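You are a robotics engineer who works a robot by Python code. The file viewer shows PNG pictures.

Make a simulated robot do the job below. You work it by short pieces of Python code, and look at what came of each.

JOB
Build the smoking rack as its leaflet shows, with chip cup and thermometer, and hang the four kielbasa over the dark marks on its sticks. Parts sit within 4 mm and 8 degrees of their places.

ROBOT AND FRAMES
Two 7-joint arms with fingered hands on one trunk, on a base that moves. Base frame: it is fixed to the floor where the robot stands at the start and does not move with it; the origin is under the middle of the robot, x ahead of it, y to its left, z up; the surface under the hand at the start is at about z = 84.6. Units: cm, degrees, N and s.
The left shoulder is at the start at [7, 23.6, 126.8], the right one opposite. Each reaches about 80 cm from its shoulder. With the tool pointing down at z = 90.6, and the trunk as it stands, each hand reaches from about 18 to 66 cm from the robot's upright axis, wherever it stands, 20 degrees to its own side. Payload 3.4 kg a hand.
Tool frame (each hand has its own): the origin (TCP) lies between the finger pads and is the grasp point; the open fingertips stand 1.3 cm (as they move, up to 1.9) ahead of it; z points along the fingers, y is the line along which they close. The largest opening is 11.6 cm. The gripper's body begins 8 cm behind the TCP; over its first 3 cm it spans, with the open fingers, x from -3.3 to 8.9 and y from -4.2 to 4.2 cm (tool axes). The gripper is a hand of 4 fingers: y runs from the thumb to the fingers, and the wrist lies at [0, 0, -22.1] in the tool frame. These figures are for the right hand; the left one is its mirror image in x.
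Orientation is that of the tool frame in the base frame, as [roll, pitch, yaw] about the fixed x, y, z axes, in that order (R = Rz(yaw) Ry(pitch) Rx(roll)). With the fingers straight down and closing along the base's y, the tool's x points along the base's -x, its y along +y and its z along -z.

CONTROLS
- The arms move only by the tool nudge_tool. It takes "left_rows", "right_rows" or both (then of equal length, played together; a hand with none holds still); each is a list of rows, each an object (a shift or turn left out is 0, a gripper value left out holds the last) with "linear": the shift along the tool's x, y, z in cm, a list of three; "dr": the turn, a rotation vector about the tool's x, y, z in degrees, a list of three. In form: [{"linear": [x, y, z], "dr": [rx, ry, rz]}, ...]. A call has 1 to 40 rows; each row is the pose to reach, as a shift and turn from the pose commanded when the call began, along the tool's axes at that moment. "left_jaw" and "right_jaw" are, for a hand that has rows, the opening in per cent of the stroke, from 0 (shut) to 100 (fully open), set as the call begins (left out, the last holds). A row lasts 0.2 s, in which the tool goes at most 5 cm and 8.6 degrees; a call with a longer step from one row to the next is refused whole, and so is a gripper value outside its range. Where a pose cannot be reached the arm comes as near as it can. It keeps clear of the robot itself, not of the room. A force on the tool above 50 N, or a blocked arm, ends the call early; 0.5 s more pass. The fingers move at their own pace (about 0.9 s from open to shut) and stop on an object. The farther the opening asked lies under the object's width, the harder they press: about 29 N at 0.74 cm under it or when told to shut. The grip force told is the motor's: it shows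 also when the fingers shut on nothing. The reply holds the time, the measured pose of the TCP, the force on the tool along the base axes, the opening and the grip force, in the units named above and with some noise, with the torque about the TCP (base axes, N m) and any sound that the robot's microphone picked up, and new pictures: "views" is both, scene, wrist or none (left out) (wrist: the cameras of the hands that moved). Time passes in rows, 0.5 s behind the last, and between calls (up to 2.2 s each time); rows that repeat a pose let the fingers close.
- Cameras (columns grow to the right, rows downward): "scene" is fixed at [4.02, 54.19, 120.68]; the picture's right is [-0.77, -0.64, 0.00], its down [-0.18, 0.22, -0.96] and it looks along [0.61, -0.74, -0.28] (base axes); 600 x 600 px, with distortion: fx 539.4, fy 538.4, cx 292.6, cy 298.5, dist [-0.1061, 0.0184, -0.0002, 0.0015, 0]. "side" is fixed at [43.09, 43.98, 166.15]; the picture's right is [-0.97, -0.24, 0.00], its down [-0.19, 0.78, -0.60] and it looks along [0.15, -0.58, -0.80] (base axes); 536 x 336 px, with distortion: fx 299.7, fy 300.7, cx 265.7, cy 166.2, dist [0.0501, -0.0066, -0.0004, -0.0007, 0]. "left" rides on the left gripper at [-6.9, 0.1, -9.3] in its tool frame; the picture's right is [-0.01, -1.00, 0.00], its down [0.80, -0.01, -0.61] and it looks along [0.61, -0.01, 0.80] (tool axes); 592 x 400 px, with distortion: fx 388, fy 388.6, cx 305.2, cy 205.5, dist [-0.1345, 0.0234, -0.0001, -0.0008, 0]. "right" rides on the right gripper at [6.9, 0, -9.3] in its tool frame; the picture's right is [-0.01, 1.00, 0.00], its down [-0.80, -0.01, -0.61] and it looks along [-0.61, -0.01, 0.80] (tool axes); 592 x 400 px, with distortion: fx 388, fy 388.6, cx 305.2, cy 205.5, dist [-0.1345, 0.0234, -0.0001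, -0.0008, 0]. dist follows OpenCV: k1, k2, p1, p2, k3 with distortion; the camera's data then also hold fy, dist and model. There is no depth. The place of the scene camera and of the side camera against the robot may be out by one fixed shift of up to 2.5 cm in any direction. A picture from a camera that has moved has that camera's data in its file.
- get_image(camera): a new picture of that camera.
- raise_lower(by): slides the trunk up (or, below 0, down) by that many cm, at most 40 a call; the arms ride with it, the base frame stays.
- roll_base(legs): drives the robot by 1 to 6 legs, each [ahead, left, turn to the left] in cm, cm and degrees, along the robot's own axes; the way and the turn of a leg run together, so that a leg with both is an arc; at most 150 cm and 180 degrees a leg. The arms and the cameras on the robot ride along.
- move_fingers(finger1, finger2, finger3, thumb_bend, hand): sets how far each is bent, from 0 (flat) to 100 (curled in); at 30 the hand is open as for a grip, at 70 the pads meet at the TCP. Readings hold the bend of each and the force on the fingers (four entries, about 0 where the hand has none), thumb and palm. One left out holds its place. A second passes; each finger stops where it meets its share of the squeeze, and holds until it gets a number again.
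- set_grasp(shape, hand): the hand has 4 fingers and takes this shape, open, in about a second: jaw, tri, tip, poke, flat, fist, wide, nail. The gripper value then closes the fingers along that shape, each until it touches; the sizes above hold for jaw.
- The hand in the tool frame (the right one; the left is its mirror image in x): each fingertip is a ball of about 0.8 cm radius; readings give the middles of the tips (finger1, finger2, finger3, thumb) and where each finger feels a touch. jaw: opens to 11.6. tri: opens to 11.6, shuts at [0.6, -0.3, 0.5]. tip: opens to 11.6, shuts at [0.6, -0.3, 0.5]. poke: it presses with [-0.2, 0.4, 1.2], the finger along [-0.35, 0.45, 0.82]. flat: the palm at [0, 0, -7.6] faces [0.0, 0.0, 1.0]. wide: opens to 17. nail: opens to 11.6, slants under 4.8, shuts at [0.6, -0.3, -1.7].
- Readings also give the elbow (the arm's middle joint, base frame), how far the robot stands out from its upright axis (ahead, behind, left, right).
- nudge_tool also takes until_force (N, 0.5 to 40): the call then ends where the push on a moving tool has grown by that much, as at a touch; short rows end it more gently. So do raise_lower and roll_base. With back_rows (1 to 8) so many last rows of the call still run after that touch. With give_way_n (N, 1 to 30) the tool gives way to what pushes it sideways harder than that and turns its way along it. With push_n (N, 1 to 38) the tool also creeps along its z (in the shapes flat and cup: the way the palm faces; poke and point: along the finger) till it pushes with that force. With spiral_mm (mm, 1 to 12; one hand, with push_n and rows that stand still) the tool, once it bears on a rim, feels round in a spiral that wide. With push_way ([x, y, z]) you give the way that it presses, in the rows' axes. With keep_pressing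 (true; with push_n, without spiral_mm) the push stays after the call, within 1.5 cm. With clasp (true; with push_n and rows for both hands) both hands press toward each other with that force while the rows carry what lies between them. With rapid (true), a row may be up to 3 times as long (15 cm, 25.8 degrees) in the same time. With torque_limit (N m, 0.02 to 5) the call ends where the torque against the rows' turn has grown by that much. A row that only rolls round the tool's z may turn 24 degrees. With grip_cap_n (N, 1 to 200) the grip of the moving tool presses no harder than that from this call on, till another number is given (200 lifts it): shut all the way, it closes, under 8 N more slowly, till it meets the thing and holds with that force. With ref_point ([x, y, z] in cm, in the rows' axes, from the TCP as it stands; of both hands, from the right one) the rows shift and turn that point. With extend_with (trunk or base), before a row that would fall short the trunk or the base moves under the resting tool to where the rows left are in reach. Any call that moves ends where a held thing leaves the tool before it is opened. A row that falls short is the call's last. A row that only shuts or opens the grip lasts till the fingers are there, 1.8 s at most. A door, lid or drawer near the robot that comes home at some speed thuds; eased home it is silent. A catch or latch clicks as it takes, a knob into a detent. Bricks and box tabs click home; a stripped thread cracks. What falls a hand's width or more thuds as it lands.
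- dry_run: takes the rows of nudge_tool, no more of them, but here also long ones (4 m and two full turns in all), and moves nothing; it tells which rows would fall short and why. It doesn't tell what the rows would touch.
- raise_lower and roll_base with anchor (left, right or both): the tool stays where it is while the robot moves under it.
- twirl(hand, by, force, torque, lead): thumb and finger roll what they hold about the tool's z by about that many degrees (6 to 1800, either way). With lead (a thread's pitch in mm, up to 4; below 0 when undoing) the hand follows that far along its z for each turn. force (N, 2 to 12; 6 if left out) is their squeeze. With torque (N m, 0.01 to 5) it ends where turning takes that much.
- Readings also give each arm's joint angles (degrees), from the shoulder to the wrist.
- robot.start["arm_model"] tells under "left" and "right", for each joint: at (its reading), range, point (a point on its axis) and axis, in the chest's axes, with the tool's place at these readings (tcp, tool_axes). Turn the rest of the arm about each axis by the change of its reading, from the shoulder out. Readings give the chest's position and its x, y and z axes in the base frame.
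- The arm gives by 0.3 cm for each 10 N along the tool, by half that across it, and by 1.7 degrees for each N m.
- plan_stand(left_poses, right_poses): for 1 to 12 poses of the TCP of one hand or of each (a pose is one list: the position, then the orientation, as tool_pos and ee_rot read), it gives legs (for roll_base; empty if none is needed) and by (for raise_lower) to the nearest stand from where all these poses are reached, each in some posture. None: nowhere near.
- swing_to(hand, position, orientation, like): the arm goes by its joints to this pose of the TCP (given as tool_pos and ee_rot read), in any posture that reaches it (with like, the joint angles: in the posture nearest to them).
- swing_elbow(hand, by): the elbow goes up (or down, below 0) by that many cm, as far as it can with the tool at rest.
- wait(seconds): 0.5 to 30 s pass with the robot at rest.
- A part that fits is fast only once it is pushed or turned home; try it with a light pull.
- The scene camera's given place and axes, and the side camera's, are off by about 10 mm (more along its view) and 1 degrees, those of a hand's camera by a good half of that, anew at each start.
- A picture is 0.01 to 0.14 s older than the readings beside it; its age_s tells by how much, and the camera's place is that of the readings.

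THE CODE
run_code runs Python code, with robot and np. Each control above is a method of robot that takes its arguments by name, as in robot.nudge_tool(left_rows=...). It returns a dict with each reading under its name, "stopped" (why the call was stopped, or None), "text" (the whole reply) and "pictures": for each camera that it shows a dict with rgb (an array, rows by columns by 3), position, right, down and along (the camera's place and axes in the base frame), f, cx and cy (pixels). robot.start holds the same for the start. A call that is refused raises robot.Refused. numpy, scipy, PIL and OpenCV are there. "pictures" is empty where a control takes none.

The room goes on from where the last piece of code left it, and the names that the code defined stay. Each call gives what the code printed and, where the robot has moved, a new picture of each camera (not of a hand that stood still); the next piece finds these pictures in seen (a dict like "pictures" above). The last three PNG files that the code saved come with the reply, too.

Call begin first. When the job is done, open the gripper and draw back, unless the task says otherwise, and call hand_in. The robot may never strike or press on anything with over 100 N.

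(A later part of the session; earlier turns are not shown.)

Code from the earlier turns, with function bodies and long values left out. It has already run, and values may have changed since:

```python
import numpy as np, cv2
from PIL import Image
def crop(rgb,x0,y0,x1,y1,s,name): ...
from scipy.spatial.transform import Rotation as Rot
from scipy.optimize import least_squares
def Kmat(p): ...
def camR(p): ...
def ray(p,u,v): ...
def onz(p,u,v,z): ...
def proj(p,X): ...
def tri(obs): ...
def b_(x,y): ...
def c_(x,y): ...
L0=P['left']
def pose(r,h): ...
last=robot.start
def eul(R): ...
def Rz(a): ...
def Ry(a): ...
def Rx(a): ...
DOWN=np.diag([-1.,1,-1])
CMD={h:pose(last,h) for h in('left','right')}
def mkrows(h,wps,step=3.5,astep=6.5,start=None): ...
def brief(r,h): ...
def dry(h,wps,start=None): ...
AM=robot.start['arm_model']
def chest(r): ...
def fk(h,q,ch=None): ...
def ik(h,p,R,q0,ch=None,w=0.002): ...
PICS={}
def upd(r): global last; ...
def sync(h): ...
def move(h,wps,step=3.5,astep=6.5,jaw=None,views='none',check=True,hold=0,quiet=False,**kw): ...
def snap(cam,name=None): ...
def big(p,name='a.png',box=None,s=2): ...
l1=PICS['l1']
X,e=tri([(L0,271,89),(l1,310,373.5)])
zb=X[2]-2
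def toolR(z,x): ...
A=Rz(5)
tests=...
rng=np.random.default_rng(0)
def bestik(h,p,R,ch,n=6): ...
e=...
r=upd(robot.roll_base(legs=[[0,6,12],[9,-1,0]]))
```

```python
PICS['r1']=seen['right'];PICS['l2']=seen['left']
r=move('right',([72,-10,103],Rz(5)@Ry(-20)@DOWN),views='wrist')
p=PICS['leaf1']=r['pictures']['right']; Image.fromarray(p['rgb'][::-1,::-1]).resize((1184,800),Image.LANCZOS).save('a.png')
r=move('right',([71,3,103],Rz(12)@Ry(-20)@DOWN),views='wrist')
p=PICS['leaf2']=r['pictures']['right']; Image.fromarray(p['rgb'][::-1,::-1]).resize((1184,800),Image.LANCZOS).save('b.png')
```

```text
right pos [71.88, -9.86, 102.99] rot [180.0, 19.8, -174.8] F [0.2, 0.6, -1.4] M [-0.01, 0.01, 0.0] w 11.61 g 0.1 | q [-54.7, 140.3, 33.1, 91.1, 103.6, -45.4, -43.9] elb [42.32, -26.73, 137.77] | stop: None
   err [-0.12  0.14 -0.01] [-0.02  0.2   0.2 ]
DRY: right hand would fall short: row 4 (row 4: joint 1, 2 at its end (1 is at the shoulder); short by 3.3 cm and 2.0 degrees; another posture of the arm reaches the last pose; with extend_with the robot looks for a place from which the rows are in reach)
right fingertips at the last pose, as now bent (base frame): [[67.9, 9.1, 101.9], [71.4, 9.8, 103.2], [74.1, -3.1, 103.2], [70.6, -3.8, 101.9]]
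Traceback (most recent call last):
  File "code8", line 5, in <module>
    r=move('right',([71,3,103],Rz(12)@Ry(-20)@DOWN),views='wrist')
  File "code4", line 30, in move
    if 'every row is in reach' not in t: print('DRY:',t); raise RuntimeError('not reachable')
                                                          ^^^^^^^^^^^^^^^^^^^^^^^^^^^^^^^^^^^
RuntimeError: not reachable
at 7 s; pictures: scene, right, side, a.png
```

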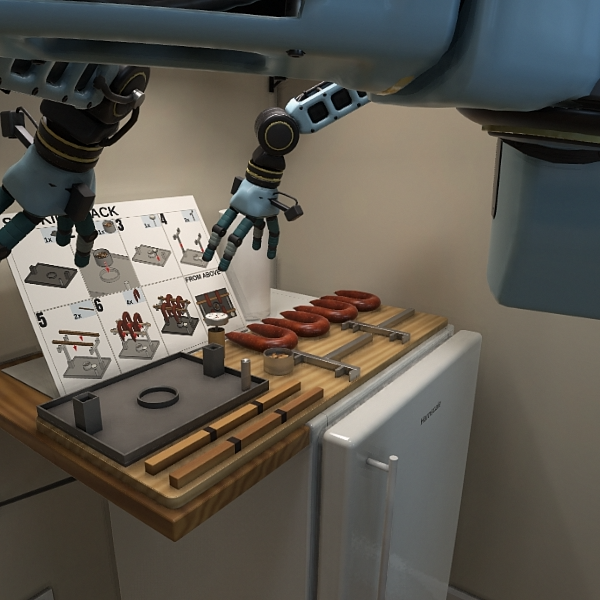

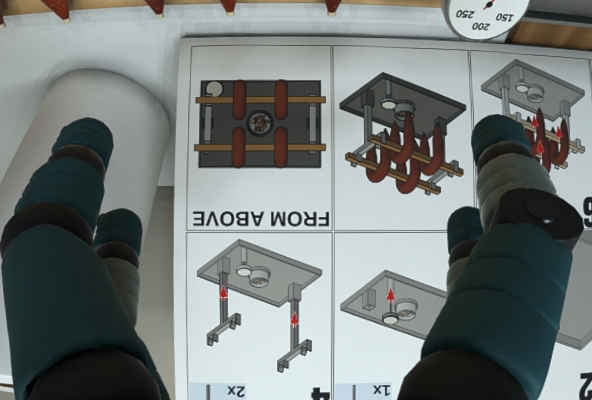

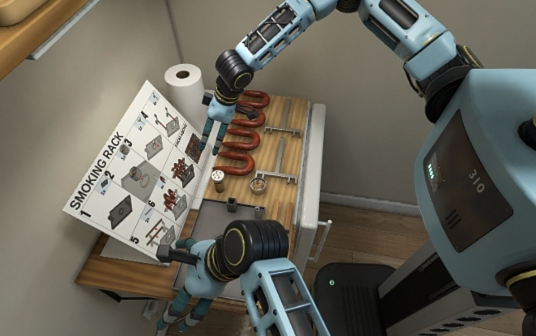

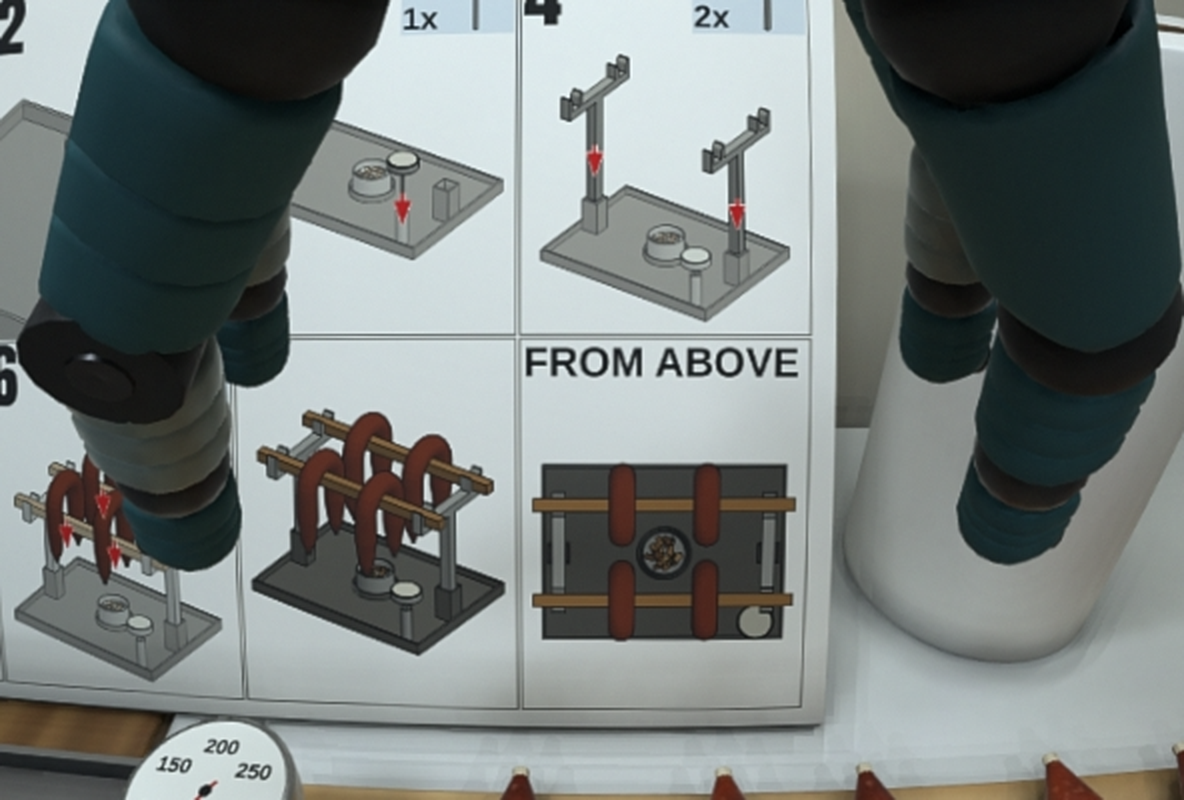

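```python
r=move('right',([52,-20,116],Rz(5)@DOWN))
q0=np.array(r['right_joint angles'])
q1,e=ik('right',*CMD['right'],[85,50,-90,110,90,-95,-50]); print(q1,e)
for t in np.linspace(0,1,9):
    a,b,pts=fk('right',q0+(q1-q0)*t); print(round(t,2),a,'elbow',pts[3],'wrist',pts[5])
```

```text
right pos [51.91, -20.14, 115.84] rot [-179.7, -0.1, -175.0] F [-0.2, 0.5, -0.5] M [0.01, -0.02, 0.05] w 11.61 g 0.0 | q [-4.5, 106.3, 18.7, 119.6, 110.8, -93.9, -49.6] elb [28.58, -39.52, 135.24] | stop: None
   err [-0.09 -0.14 -0.16] [-0.31  0.07  0.  ]
[  98.24   83.12  -77.24  118.51  101.26 -107.8   -45.98] 0.0004714379871866449
0.0 [ 51.55 -20.06 115.98] elbow [ 28.41 -39.55 135.15] wrist [ 51.55 -19.92 138.12]
0.12 [ 51.22 -21.93 115.99] elbow [ 27.02 -40.39 133.84] wrist [ 51.14 -22.24 138.13]
0.25 [ 50.92 -22.98 115.72] elbow [ 26.23 -40.97 132.27] wrist [ 50.87 -23.9  137.84]
0.38 [ 50.74 -23.29 115.33] elbow [ 26.06 -41.3  130.67] wrist [ 50.8  -24.81 137.42]
0.5 [ 50.75 -22.98 114.97] elbow [ 26.45 -41.37 129.24] wrist [ 50.94 -24.96 137.03]
0.62 [ 50.92 -22.28 114.8 ] elbow [ 27.32 -41.21 128.18] wrist [ 51.24 -24.4  136.83]
0.75 [ 51.22 -21.39 114.89] elbow [ 28.51 -40.87 127.63] wrist [ 51.59 -23.27 136.94]
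0.88 [ 51.59 -20.56 115.28] elbow [ 29.82 -40.39 127.67] wrist [ 51.88 -21.73 137.39]
1.0 [ 52. -20. 116.] elbow [ 31.05 -39.84 128.33] wrist [ 52.01 -19.99 138.14]
at 10 s; pictures: scene, right, side
```

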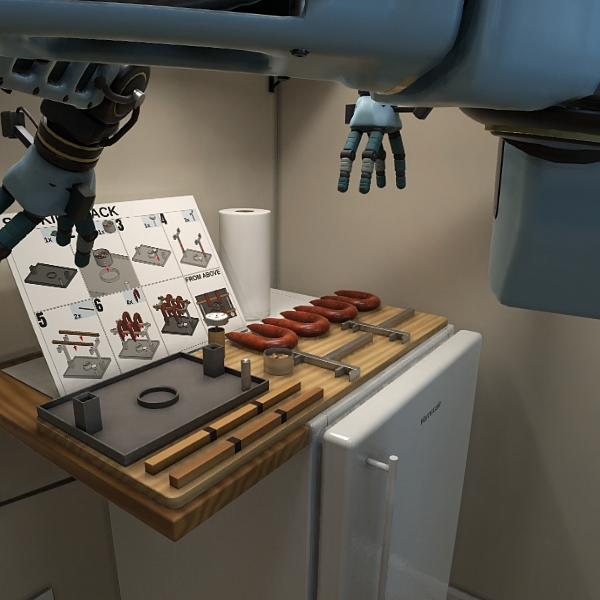

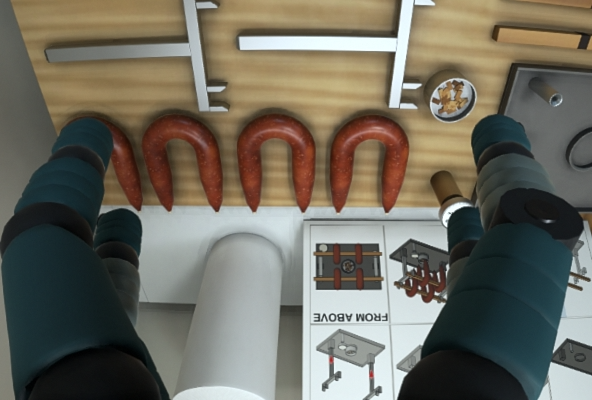

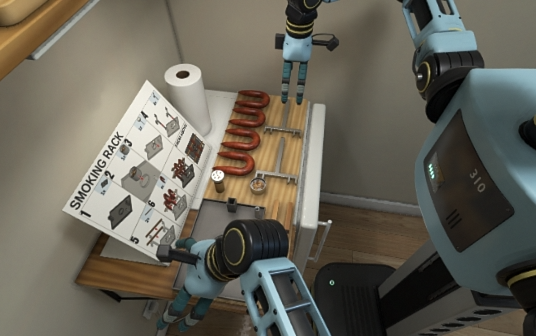

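```python
PICS['r2']=seen['right']
r=upd(robot.swing_to(hand='right',position=[52,-20,116],orientation=eul(Rz(5)@DOWN),like=[float(a) for a in q1])); brief(r,'right'); sync('right')
r=move('left',([54,46,112],Rz(12)@Ry(-37)@DOWN))
VIEWS={}
def view(h,name):
    r=robot.get_image(camera=h); p=r['pictures'][h]
    rr=r if h+'_tool_pos' in r else last
    p['tp'],p['tR']=pose(rr,h); p['hand']=h; VIEWS[name]=p; return p
r=move('right',([52,3,104],Rz(10)@DOWN),hold=2)
print(robot.get_image(camera='right').keys())
p=view('right','c1'); big(p)
```

```text
right pos [52.01, -20.09, 116.02] rot [179.6, 0.0, -175.3] F [-0.3, 0.3, -0.9] M [-0.02, 0.0, 0.0] w 11.61 g 0.0 | q [44.4, 79.8, -24.1, 121.3, 94.7, -111.2, -45.0] elb [31.14, -39.91, 127.07] | stop: None
left pos [54.03, 46.31, 112.02] rot [-179.8, 37.1, -168.2] F [0.7, -0.9, -0.1] M [-0.03, -0.04, -0.01] w 11.59 g 0.1 | q [89.4, 76.0, -88.5, 122.6, -118.3, 66.1, -37.4] elb [14.04, 58.57, 129.21] | stop: None
   err [0.03 0.31 0.02] [-0.14 -0.13 -0.32]
right pos [51.74, 3.04, 103.87] rot [-179.7, -0.3, -169.8] F [0.1, 0.5, -0.1] M [0.01, 0.02, -0.04] w 11.61 g 0.1 | q [64.7, 40.1, -68.0, 113.5, 74.1, -102.3, -20.4] elb [43.52, -26.02, 120.58] | stop: None
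   err [-0.26  0.04 -0.13] [-0.35  0.24  0.2 ]
dict_keys(['stopped', 'text', 'taken', 'pictures'])
at 18 s; pictures: scene, right, left, side, a.png
```

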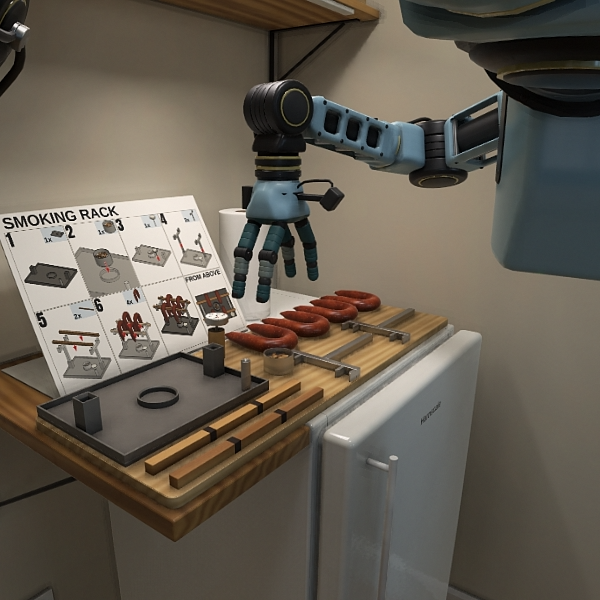

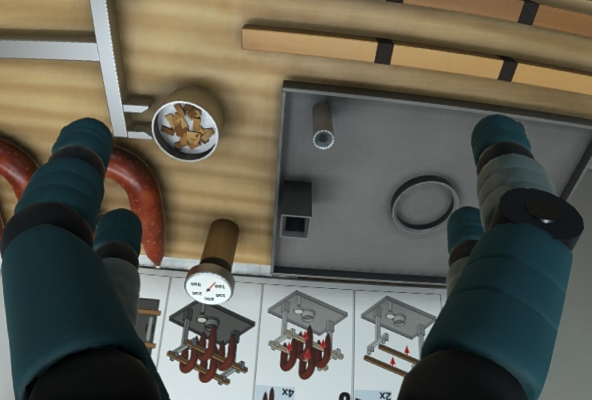

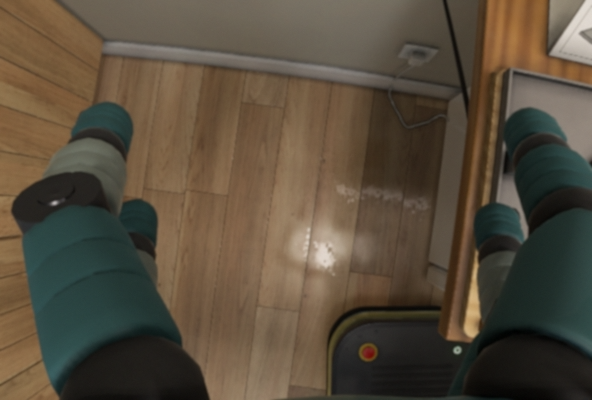

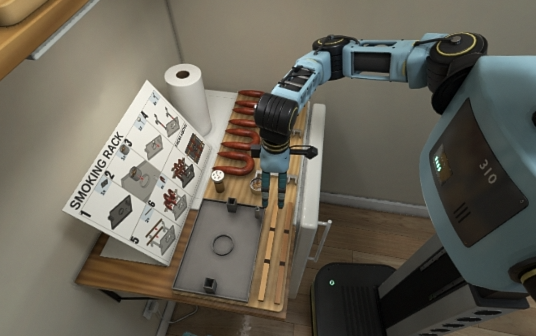

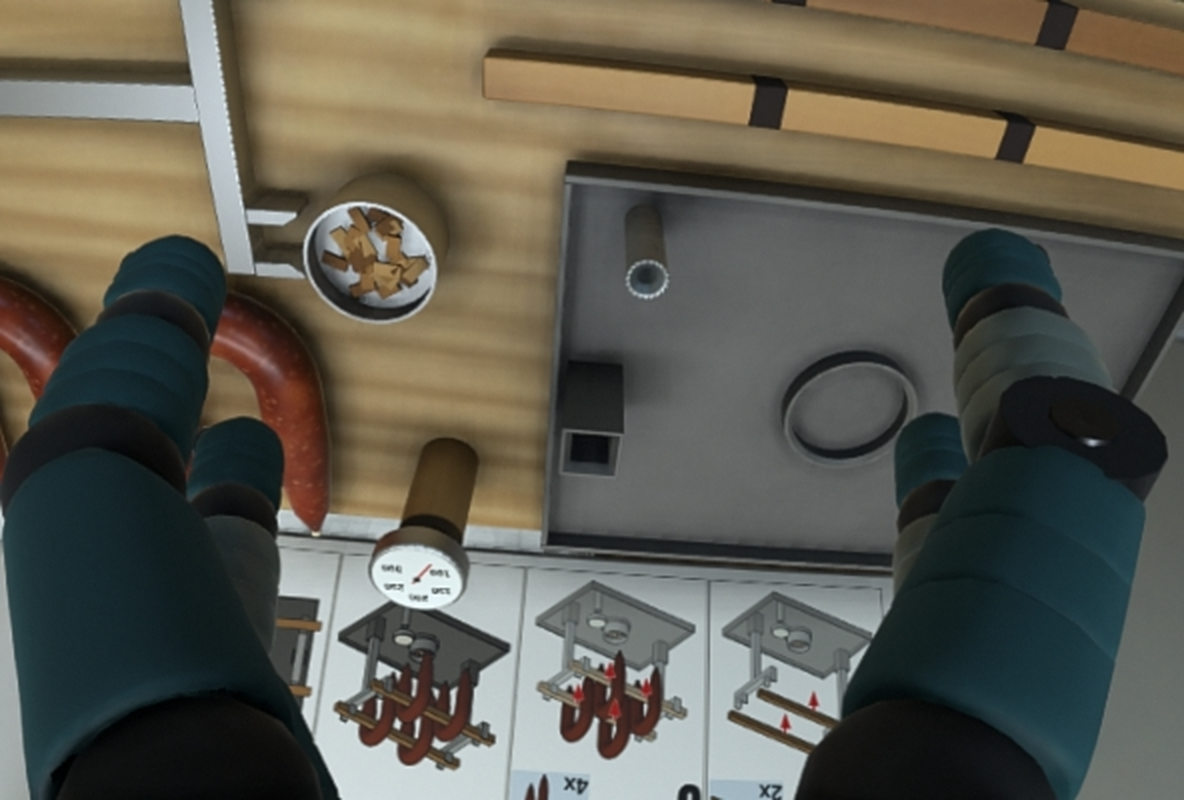

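```python
for i in range(3):
    r=upd(robot.wait(seconds=0.5)); print(r['right_tool_pos'],r['right_ee_rot'], robot.get_image(camera='right')['pictures']['right']['position'])
def lookpose(h,target,yaw,pitch,dist):
    # tool orientation Rz(yaw)Ry(pitch)DOWN, camera axis through target
    R=Rz(yaw)@Ry(pitch)@DOWN; s=1 if h=='right' else -1
    c=np.array([6.9*s,0,-9.3]); al=np.array([-0.606*s,0,0.796])
    return (np.array(target,float)-R@al*dist-R@c,R)
def tryview(h,name,*a):
    ps=lookpose(h,*a); print(name,ps[0])
    try: move(h,ps,hold=2)
    except RuntimeError: return
    return view(h,name)
tryview('right','c2',[60,0,87],-50,0,30)
tryview('right','c3',[60,2,87],-100,0,30)
tryview('right','c4',[60,2,87],-160,-15,28)
for n,k in zip('abc',['c2','c3','c4']):
    if k in VIEWS: big(VIEWS[k],n+'.png')
```

```text
[51.75, 3.03, 103.87] [-179.7, -0.3, -169.8] [ 45.03   1.97 113.15]
[51.75, 3.03, 103.87] [-179.7, -0.3, -169.8] [ 45.03   1.97 113.15]
[51.75, 3.02, 103.87] [-179.7, -0.3, -169.8] [ 45.03   1.97 113.15]
c2 [ 52.75   8.64 101.58]
right pos [52.61, 8.71, 101.23] rot [-179.6, 0.2, 130.5] F [-0.7, 1.1, -0.8] M [0.0, 0.0, -0.02] w 11.61 g 0.1 | q [61.0, 27.2, -67.5, 102.6, 66.3, -103.2, 38.9] elb [44.06, -20.24, 118.05] | stop: None
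   err [-0.14  0.07 -0.35] [-0.41  0.18  0.5 ]
c3 [ 61.96  13.11 101.58]
right pos [61.7, 13.01, 101.37] rot [-180.0, 0.4, 79.9] F [1.2, 0.1, 0.2] M [0.04, 0.02, -0.01] w 11.61 g 0.0 | q [65.1, 11.0, -62.0, 70.9, 58.7, -101.9, 72.2] elb [45.35, -12.37, 119.41] | stop: None
   err [-0.26 -0.1  -0.21] [-0.39  0.07 -0.1 ]
c4 [72.3   6.48 96.94]
DRY: right hand would fall short: row 7, 8, 9, 10, 11, 12 (row 7: the arm is stretched; short by 1.2 cm and 5.0 degrees; no clear posture reaches the last pose from here; it does with the base 10.0 cm ahead and 0.0 to the left; it does with the tool turned by [10.0, -28.0, 0.0] degrees about the base axes; with extend_with the robot looks for a place from which the rows are in reach)
right fingertips at the last pose, as now bent (base frame): [[76.1, 0.9, 95.8], [72.6, -0.3, 96.8], [68.0, 12.1, 96.7], [71.5, 13.3, 95.7]]
at 24 s; pictures: scene, right, side, a.png, b.png
```

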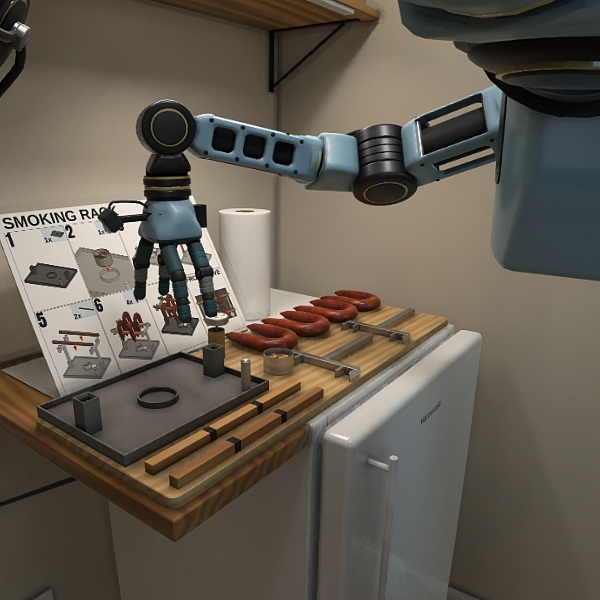

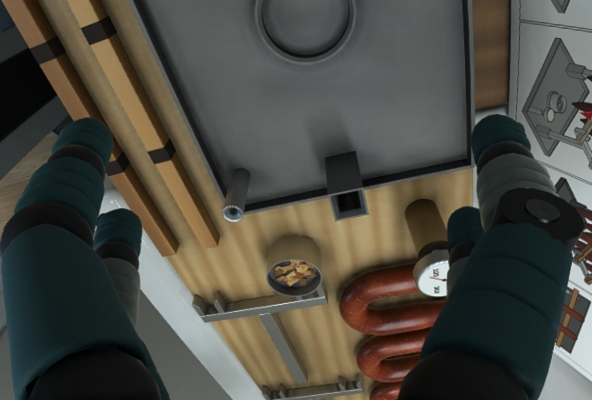

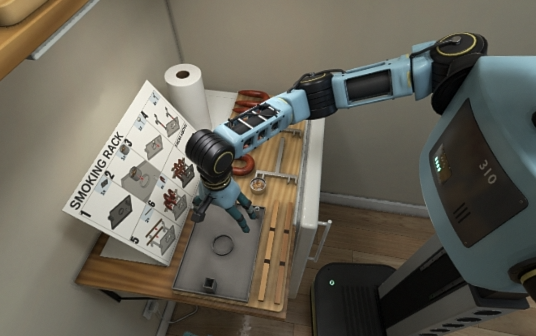

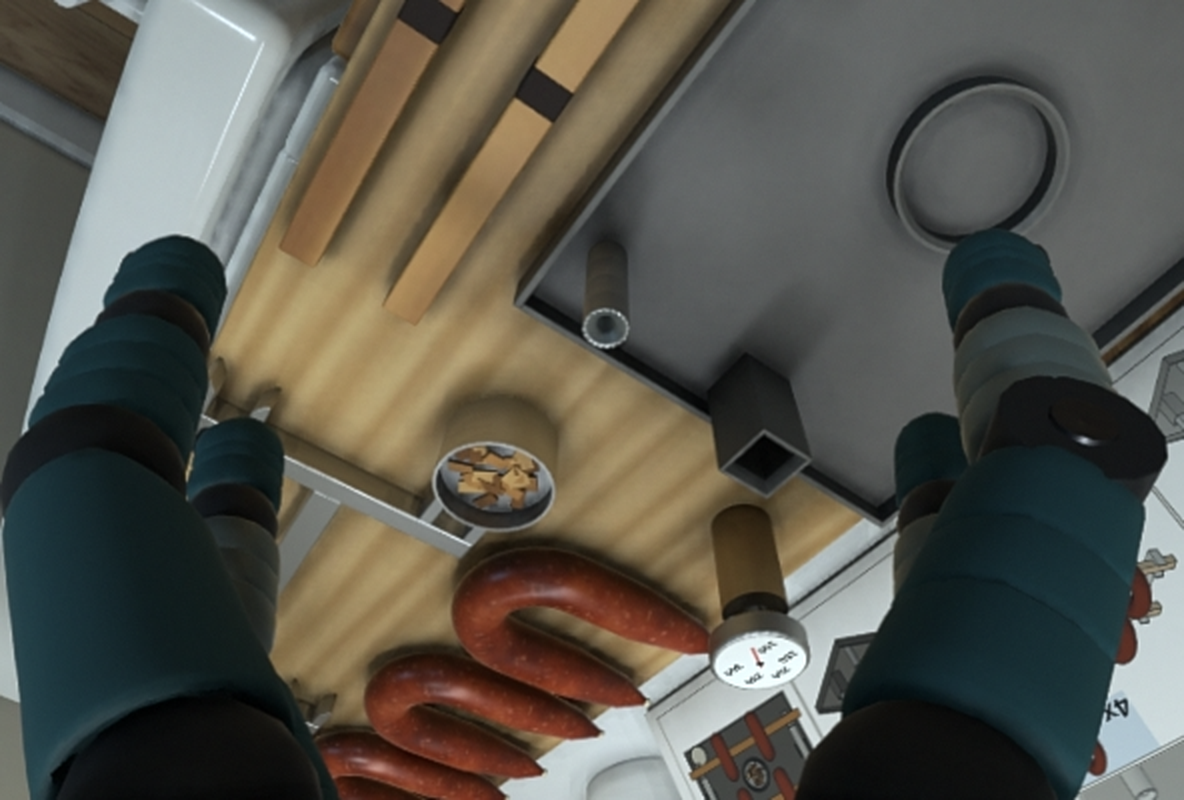

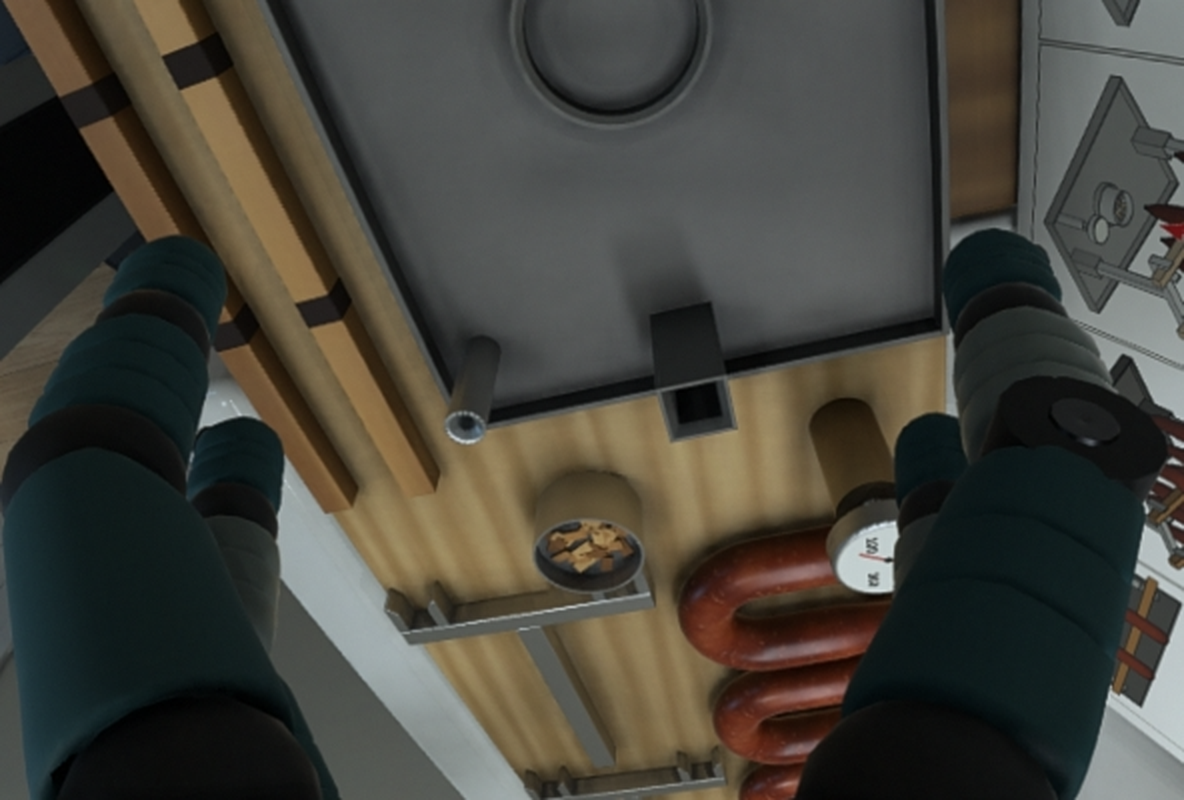

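```python
def clearance(h,p,R):
    s=1 if h=='right' else -1
    sph=[([0,0,-22.1],6.5),([0,0,-11],4.8),([7.5*s,0,-10],2.5)]+[([a,b,0.5],1.0) for a in(-1.9,1.9) for b in(-6.6,6.6)]
    out=1e9;what=''
    for c,rad in sph:
        X=np.array(p)+R@np.array(c); Y=Rz(-4)@X
        d={}
        n=np.array([-0.83,0,0.56]); 
        if -28<Y[1]<20 and X[2]<113+rad: d['leaflet']=(Y-np.array([76.2,0,83.5]))@n-rad
        d['towel']=max(np.hypot(X[0]-88,X[1]+30)-6,X[2]-107)-rad
        d['wall']=X[1]-(-60+ (X[0]-15)*0.09)-rad
        for k,v in d.items():
            if v<out: out,what=v,k
    return round(out,1),what
def tryview(h,name,*a):
    ps=lookpose(h,*a); c=clearance(h,*ps); print(name,ps[0],c)
    if c[0]<4: return
    try: move(h,ps,hold=2)
    except RuntimeError: return
    return view(h,name)
tryview('right','c4',[60,2,87],-165,30,29)
tryview('right','c5',[61,17,87],-165,37,29)
tryview('right','c6',[60,-3,87],-130,37,22)
for n,k in zip('abc',['c4','c5','c6']):
    if k in VIEWS: big(VIEWS[k],n+'.png')
```

```text
c4 [ 62.27   2.61 104.27] (np.float64(19.9), 'leaflet')
right pos [62.13, 2.58, 104.11] rot [179.6, -29.8, 15.5] F [-0.1, 0.4, 0.8] M [0.01, -0.04, 0.01] w 11.61 g 0.1 | q [42.9, 39.4, -48.5, 117.3, 36.2, -92.7, 140.7] elb [39.44, -26.81, 114.22] | stop: None
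   err [-0.14 -0.03 -0.16] [-0.39  0.1   0.3 ]
c5 [ 61.22  17.06 104.43] (np.float64(20.2), 'leaflet')
right pos [60.91, 17.29, 104.25] rot [179.8, -36.8, 15.4] F [-0.3, 0.2, 0.4] M [0.0, -0.02, 0.04] w 11.61 g 0.1 | q [49.8, 14.7, -61.5, 102.6, 19.2, -93.9, 150.0] elb [41.94, -14.75, 112.73] | stop: None
   err [-0.31  0.23 -0.18] [-0.21  0.15  0.28]
c6 [60.13 -2.85 97.43] (np.float64(15.9), 'leaflet')
right pos [59.77, -3.01, 97.31] rot [179.9, -36.8, 50.5] F [-0.7, 0.2, -0.1] M [0.02, 0.0, -0.02] w 11.61 g 0.0 | q [32.6, 68.0, -53.2, 118.8, 59.0, -46.9, 99.5] elb [32.44, -37.09, 120.06] | stop: None
   err [-0.36 -0.16 -0.12] [-0.2   0.07  0.44]
at 31 s; pictures: scene, right, side, a.png, b.png, c.png
```

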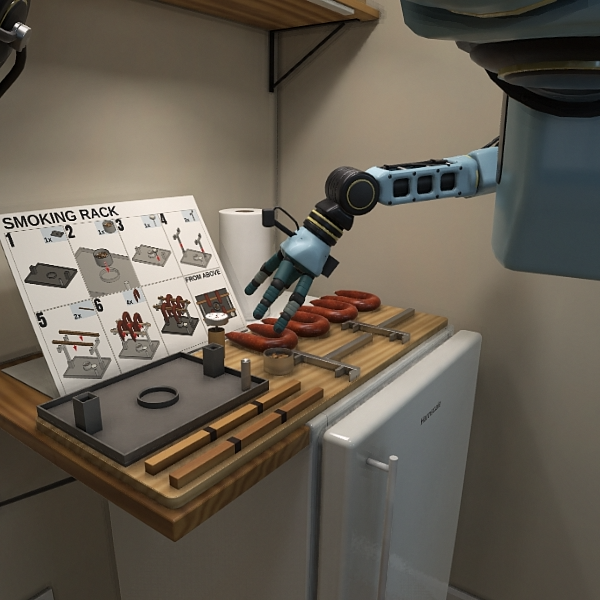

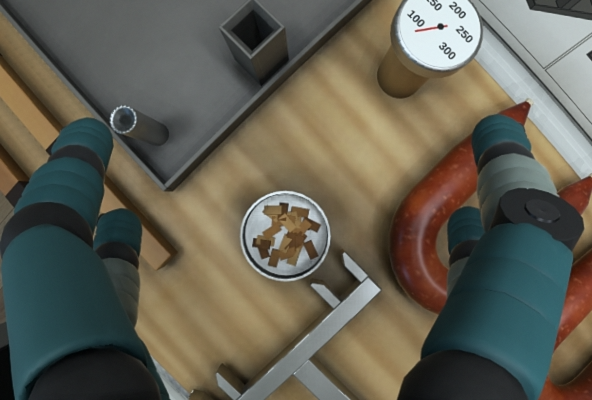

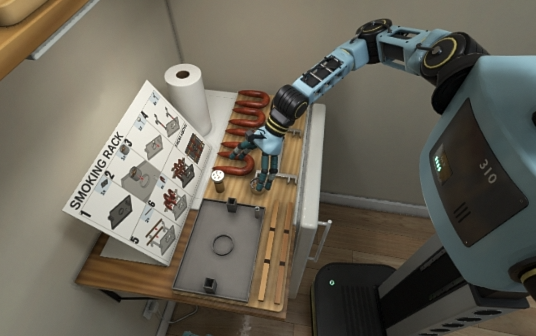

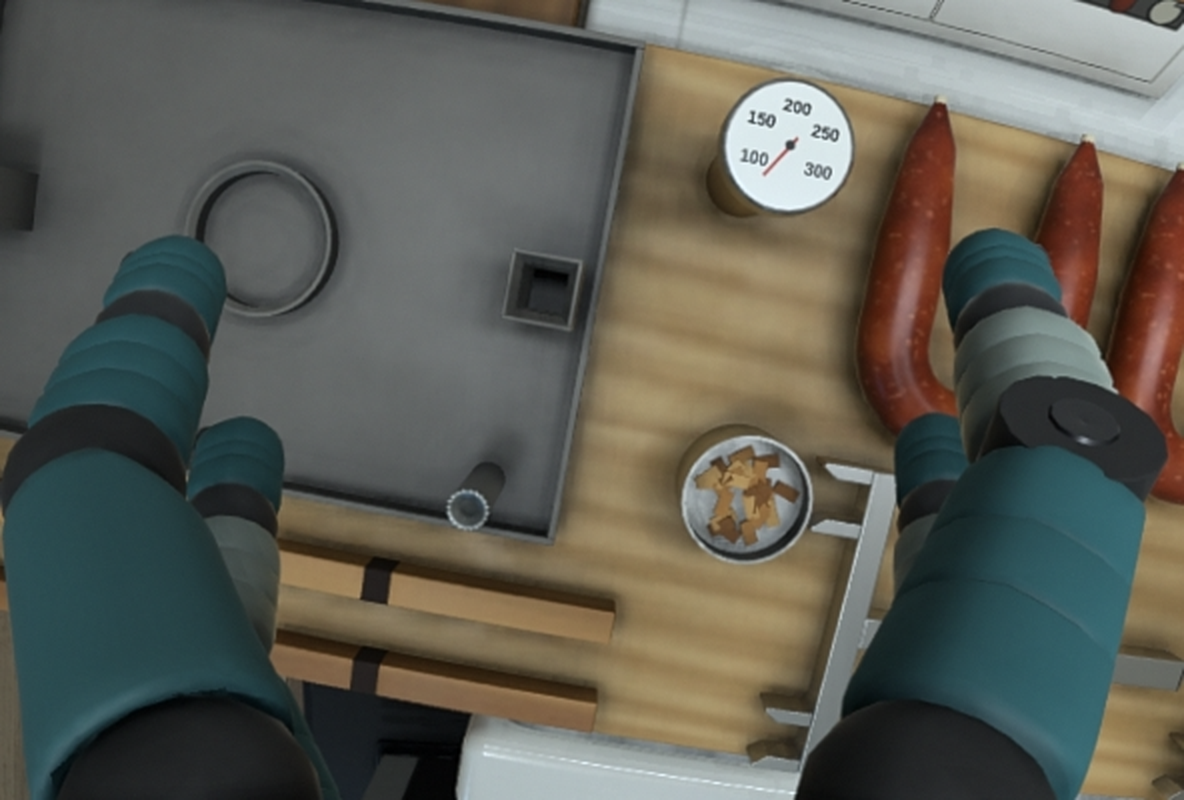

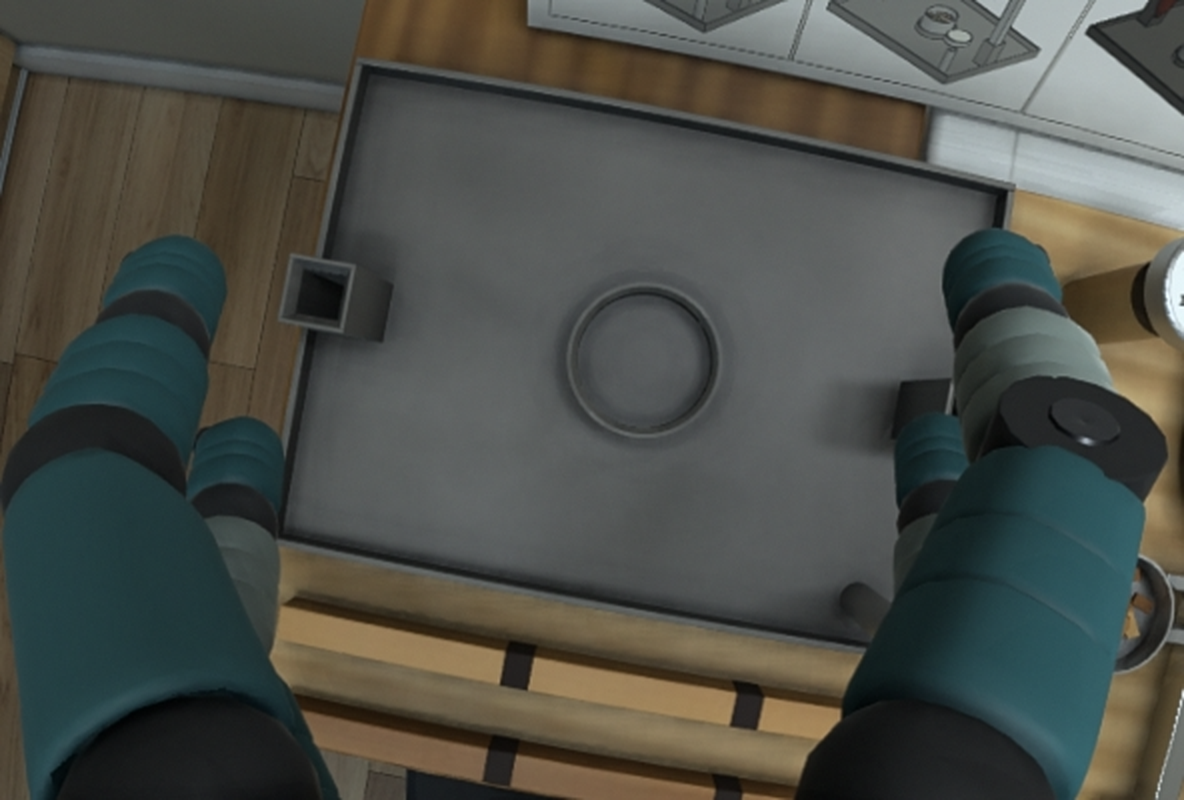

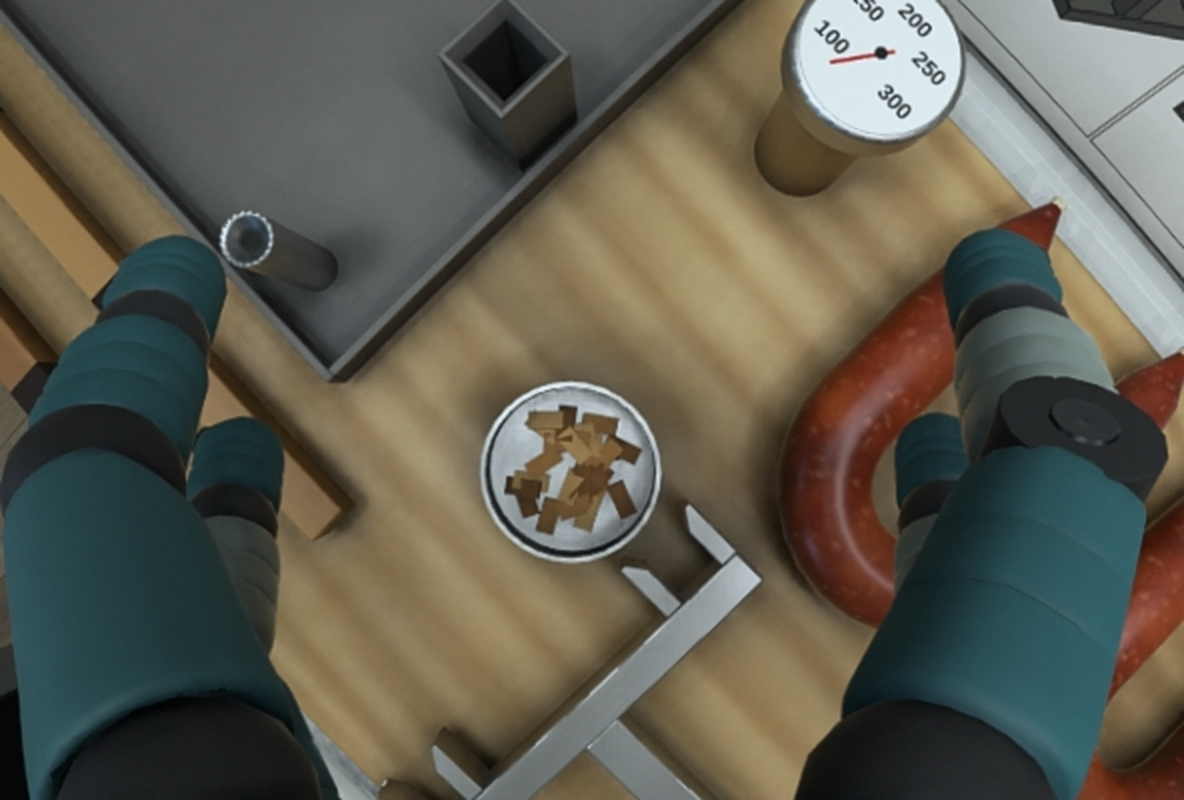

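```python
OBS={
'c1':dict(tube=(647,279),hub=(416,579),cup=(370,263),Rmm=(561,429),Rmp=(623,433),Rpp=(614,476),Rpm=(559,473),ring=(850,412),FR=(565,177),BR=(542,546),tip=(316,535)),
'c2':dict(tube=(606,327),hub=(760,663),cup=(494,486),Rmp=(765,430),Rpp=(812,459),Rpm=(767,496),Rmm=(719,469),ring=(980,168),FR=(514,303),BR=(882,526)),
'c3':dict(tube=(465,426),hub=(888,560),cup=(589,555),Rmp=(660,389),Rpp=(727,376),Rpm=(737,429),Rmm=(672,441),BR=(947,333)),
'c4':dict(tube=(468,509),hub=(790,145),cup=(747,498),Rpp=(513,250),Rpm=(582,259),Rmm=(572,331),Rmp=(502,319),ring=(259,238),FR=(553,542),BR=(644,45),tip=(941,100)),
'c5':dict(ring=(643,361),BR=(1015,185)),
'c6':dict(tube=(246,239),hub=(881,52),cup=(571,471),Rmp=(440,53),Rmm=(501,114),Rpm=(568,53),FR=(331,380),tip=(1060,203))}
def h2(uv,s=2): return ((uv[0])/s-0.5+0.5/s,(uv[1])/s-0.5+0.5/s)
def corr(p,c):
    q=dict(p);R=camR(p); q['position']=np.array(p['position'])+R@c[:3]; R2=R@Rot.from_rotvec(np.radians(c[3:6])).as_matrix()
    q['right'],q['down'],q['along']=R2.T; return q
def BA(OBS,fixed={},pv=(0.04,0.08)):
    names=sorted({k for v in OBS.values() for k in v if k not in fixed}); vs=list(OBS)
    X0=[tri([(VIEWS[v],*h2(OBS[v][n])) for v in vs if n in OBS[v]])[0] for n in names]
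    def f(x,det=False):
        c=x[:6];D=x[6:6+6*len(vs)].reshape(-1,6);X=dict(zip(names,x[6+6*len(vs):].reshape(-1,3)));X.update(fixed);res=[]
        for v,d in zip(vs,D):
            p=corr(VIEWS[v],c+d); ks=list(OBS[v]); e=proj(p,[X[k] for k in ks])-np.array([h2(OBS[v][k]) for k in ks])
            if det: print(v,d,'maxerr',np.abs(e).max().round(2))
            res+=list(e.ravel()/0.5); res+=list(d[:3]/pv[0])+list(d[3:]/pv[1])
        res+=list(c[:3]/0.6)+list(c[3:]/0.7)
        return (np.array(res),X) if det else np.array(res)
    s=least_squares(f,np.r_[np.zeros(6+6*len(vs)),np.ravel(X0)])
    res,X=f(s.x,True); cov=np.linalg.inv(s.jac.T@s.jac); print('cal',s.x[:6],'sd',np.sqrt(np.diag(cov))[:6],'rms',np.sqrt((res**2).mean()))
    return s.x[:6],X
cR,PT=BA(OBS)
for k,v in PT.items(): print(k,v)
```

```text
c1 [ 0.    0.02 -0.02 -0.06 -0.   -0.  ] maxerr 0.75
c2 [-0.02 -0.01 -0.01 -0.01 -0.02 -0.03] maxerr 0.54
c3 [ 0.03 -0.03  0.04  0.08  0.07 -0.03] maxerr 0.98
c4 [-0.03  0.   -0.06  0.01 -0.02  0.  ] maxerr 1.08
c5 [ 0.02  0.01  0.02 -0.03  0.01  0.05] maxerr 0.68
c6 [-0.01 -0.    0.02  0.   -0.03  0.02] maxerr 0.93
cal [ 0.37  0.05 -1.02 -0.51  0.29 -0.09] sd [0.06 0.08 0.17 0.14 0.12 0.18] rms 0.7497922881129278
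BR [73.02  3.7  88.  ]
FR [54.35  2.25 87.93]
Rmm [62.52  3.51 91.66]
Rmp [62.37  5.74 91.64]
Rpm [64.74  3.7  91.64]
Rpp [64.55  5.88 91.64]
cup [58.15 -4.14 89.33]
hub [69.43 -1.35 93.89]
ring [62.7  15.92 87.59]
tip [74.1  -7.38 88.22]
tube [55.88  5.35 91.63]
at 31 s; pictures: none, as the robot has not moved
```

```python
CAL={'right':cR,'left':np.zeros(6)}
def V(n): p=VIEWS[n]; return corr(p,CAL[p['hand']])
def overlay(p,pts,name='a.png',s=2,box=None,lines=None):
    H,W=p['rgb'].shape[:2]; box=box or (0,0,W,H)
    im=np.array(Image.fromarray(p['rgb'][box[1]:box[3],box[0]:box[2]]).resize((int((box[2]-box[0])*s),int((box[3]-box[1])*s)),Image.LANCZOS))
    T=lambda uv:((uv-np.array(box[:2])+0.5)*s-0.5)
    if len(pts):
        for u in T(proj(p,pts)): cv2.circle(im,tuple(int(round(a)) for a in u),2,(0,255,0),-1)
    for L in lines or []:
        cv2.polylines(im,[np.round(T(proj(p,L))*16).astype(np.int32)],False,(255,0,255),1,cv2.LINE_AA,4)
    Image.fromarray(im).save(name)
def circ(c,r,n=40): a=np.linspace(0,2*np.pi,n); return np.array(c)+r*np.c_[np.cos(a),np.sin(a),0*a]
def ball(p,c,r):
    d=np.array(c)-p['position'];d/=np.linalg.norm(d);u=np.cross(d,[0,0,1.]);u/=np.linalg.norm(u);w=np.cross(d,u);a=np.linspace(0,2*np.pi,30)
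    return np.array(c)+r*(np.outer(np.cos(a),u)+np.outer(np.sin(a),w))
p=V('c6'); tips=[p['tp']+p['tR']@np.array(t) for t in last['right_fingertips']]
overlay(p,list(PT.values()),lines=[ball(p,t,0.8) for t in tips])
def W(n,x,y,z): return onz(V(n),*h2((x,y)),z)
print('cup d',np.linalg.norm(W('c6',480,471,89.33)-W('c6',662,471,89.33)))
print('ring out',np.linalg.norm(W('c5',567,361,87.6)-W('c5',719,361,87.6)),'in',np.linalg.norm(W('c5',577,361,87.6)-W('c5',710,361,87.6)))
print('dial',np.linalg.norm(W('c4',722,146,93.8)-W('c4',855,146,93.8)))
print('tube',np.linalg.norm(W('c6',219,239,91.63)-W('c6',274,239,91.63)))
for n,uv in dict(pp=(290,254),pm=(356,263),mm=(343,333),mp=(278,321)).items(): print('L',n,W('c5',*uv,91.64))
print('BL',W('c5',358,59,87.96),'FL',W('c5',277,541,87.96))
print('sock base',tri([(V('c2'),*h2((745,352))),(V('c3'),*h2((650,315))),(V('c1'),*h2((622,364)))]))
print('stick end top',tri([(V('c1'),*h2((483,57))),(V('c2'),*h2((385,305))),(V('c4'),*h2((610,643))),(V('c6'),*h2((313,541)))]))
print('post corner',tri([(V('c6'),*h2((762,580))),(V('c2'),*h2((463,556))),(V('c1'),*h2((228,272)))]))
print('l1 check',onz(PICS['l1'],*h2((574,290)),87.6),onz(PICS['l1'],*h2((832,448)),91.63))
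```

```text
cup d 4.857302258779556
ring out 5.73554157663776 in 5.017218015264279
dial 3.91708964084909
tube 1.4238256759608205
L pp [62.88 28.34 91.64]
L pm [63.14 26.06 91.64]
L mm [60.8  25.88 91.64]
L mp [60.63 28.15 91.64]
BL [71.1  29.56 87.96] FL [52.43 27.75 87.96]
sock base (array([62.24,  5.75, 87.19]), [0.06, 0.02, 0.05])
stick end top (array([50.84, -0.94, 87.68]), [0.03, 0.11, 0.05, 0.04])
post corner (array([ 60.29, -10.21,  87.64]), [0.08, 0.1, 0.02])
l1 check [62.86 15.47 87.6 ] [56.2   5.16 91.63]
at 31 s; pictures: a.png
```

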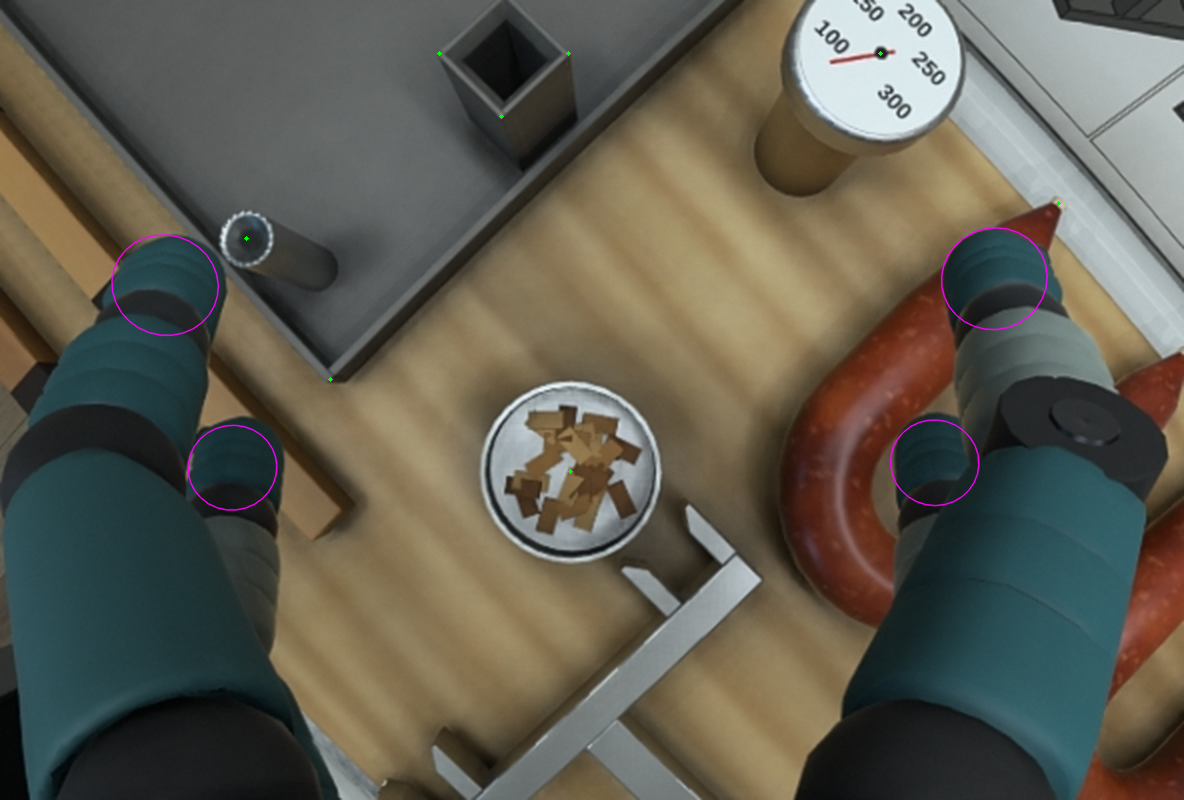

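```python
YAW=4.3
def go(h,wps,**kw):
    sync(h); return move(h,wps,**kw)
def fine(h,p,R,n=3,tol=0.05,atol=0.2,**kw):
    for i in range(n):
        mp,mR=pose(last,h); e=np.linalg.norm(mp-p); a=np.degrees(Rot.from_matrix(mR@R.T).magnitude())
        if e<tol and a<atol: break
        go(h,(p,R),quiet=True,check=False,hold=1,**kw)
    mp,mR=pose(last,h); print('fine',mp,'err',mp-p,np.degrees(Rot.from_matrix(mR@R.T).as_rotvec()),'F',last[h+'_force'])
def tipsW(h):
    p,R=pose(last,h); return p+np.array(last[h+'_fingertips'])@R.T
def grip(h,jaw,cap=None,n=3,**kw):
    a={h+'_rows':[{'linear':[0,0,0]}]*n,h+'_jaw':jaw}
    if cap: a['grip_cap_n']=cap
    r=upd(robot.nudge_tool(**a,**kw)); brief(r,h); print('   fingers',r[h+'_finger forces'],'tips',r[h+'_fingertips']); return r
Rc=Rz(YAW-90)@DOWN
cup=PT['cup']
go('right',[([58.15,-4.14,99],Rc)],jaw=50)
go('right',([58.15,-4.14,93],Rc)); fine('right',np.array([58.15,-4.14,93]),Rc)
print(last['right_fingertips'],tipsW('right'))
view('right','cup1'); overlay(V('cup1'),[cup],lines=[circ(cup,2.42)])
```

```text
right pos [58.42, -3.96, 99.03] rot [180.0, 0.3, 94.0] F [0.4, 0.6, -1.0] M [0.0, 0.01, -0.03] w 5.81 g 0.0 | q [57.3, 47.4, -63.7, 102.8, 68.8, -95.6, 57.0] elb [40.47, -28.98, 119.59] | stop: None
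   err [0.27 0.18 0.03] [-0.3  -0.02 -0.3 ]
right pos [58.17, -4.36, 92.85] rot [179.9, 0.0, 94.4] F [-0.3, 0.2, -0.3] M [0.0, 0.0, -0.01] w 5.81 g 0.0 | q [53.1, 47.0, -68.2, 99.1, 64.9, -87.3, 55.2] elb [40.07, -29.37, 117.98] | stop: None
   err [ 0.02 -0.22 -0.15] [ 0.01 -0.1   0.1 ]
fine [58.1  -4.07 92.86] err [-0.05  0.07 -0.14] [-0.33  0.38  0.2 ] F [0.0, 0.2, -1.2]
[[1.84, 3.68, 0.51], [-1.97, 3.71, 0.45], [-1.87, -3.66, 0.45], [1.94, -3.71, 0.51]] [[61.62 -1.95 92.31]
 [61.95 -5.75 92.39]
 [54.6  -6.22 92.45]
 [54.25 -2.43 92.37]]
at 36 s; pictures: scene, right, side, a.png
```

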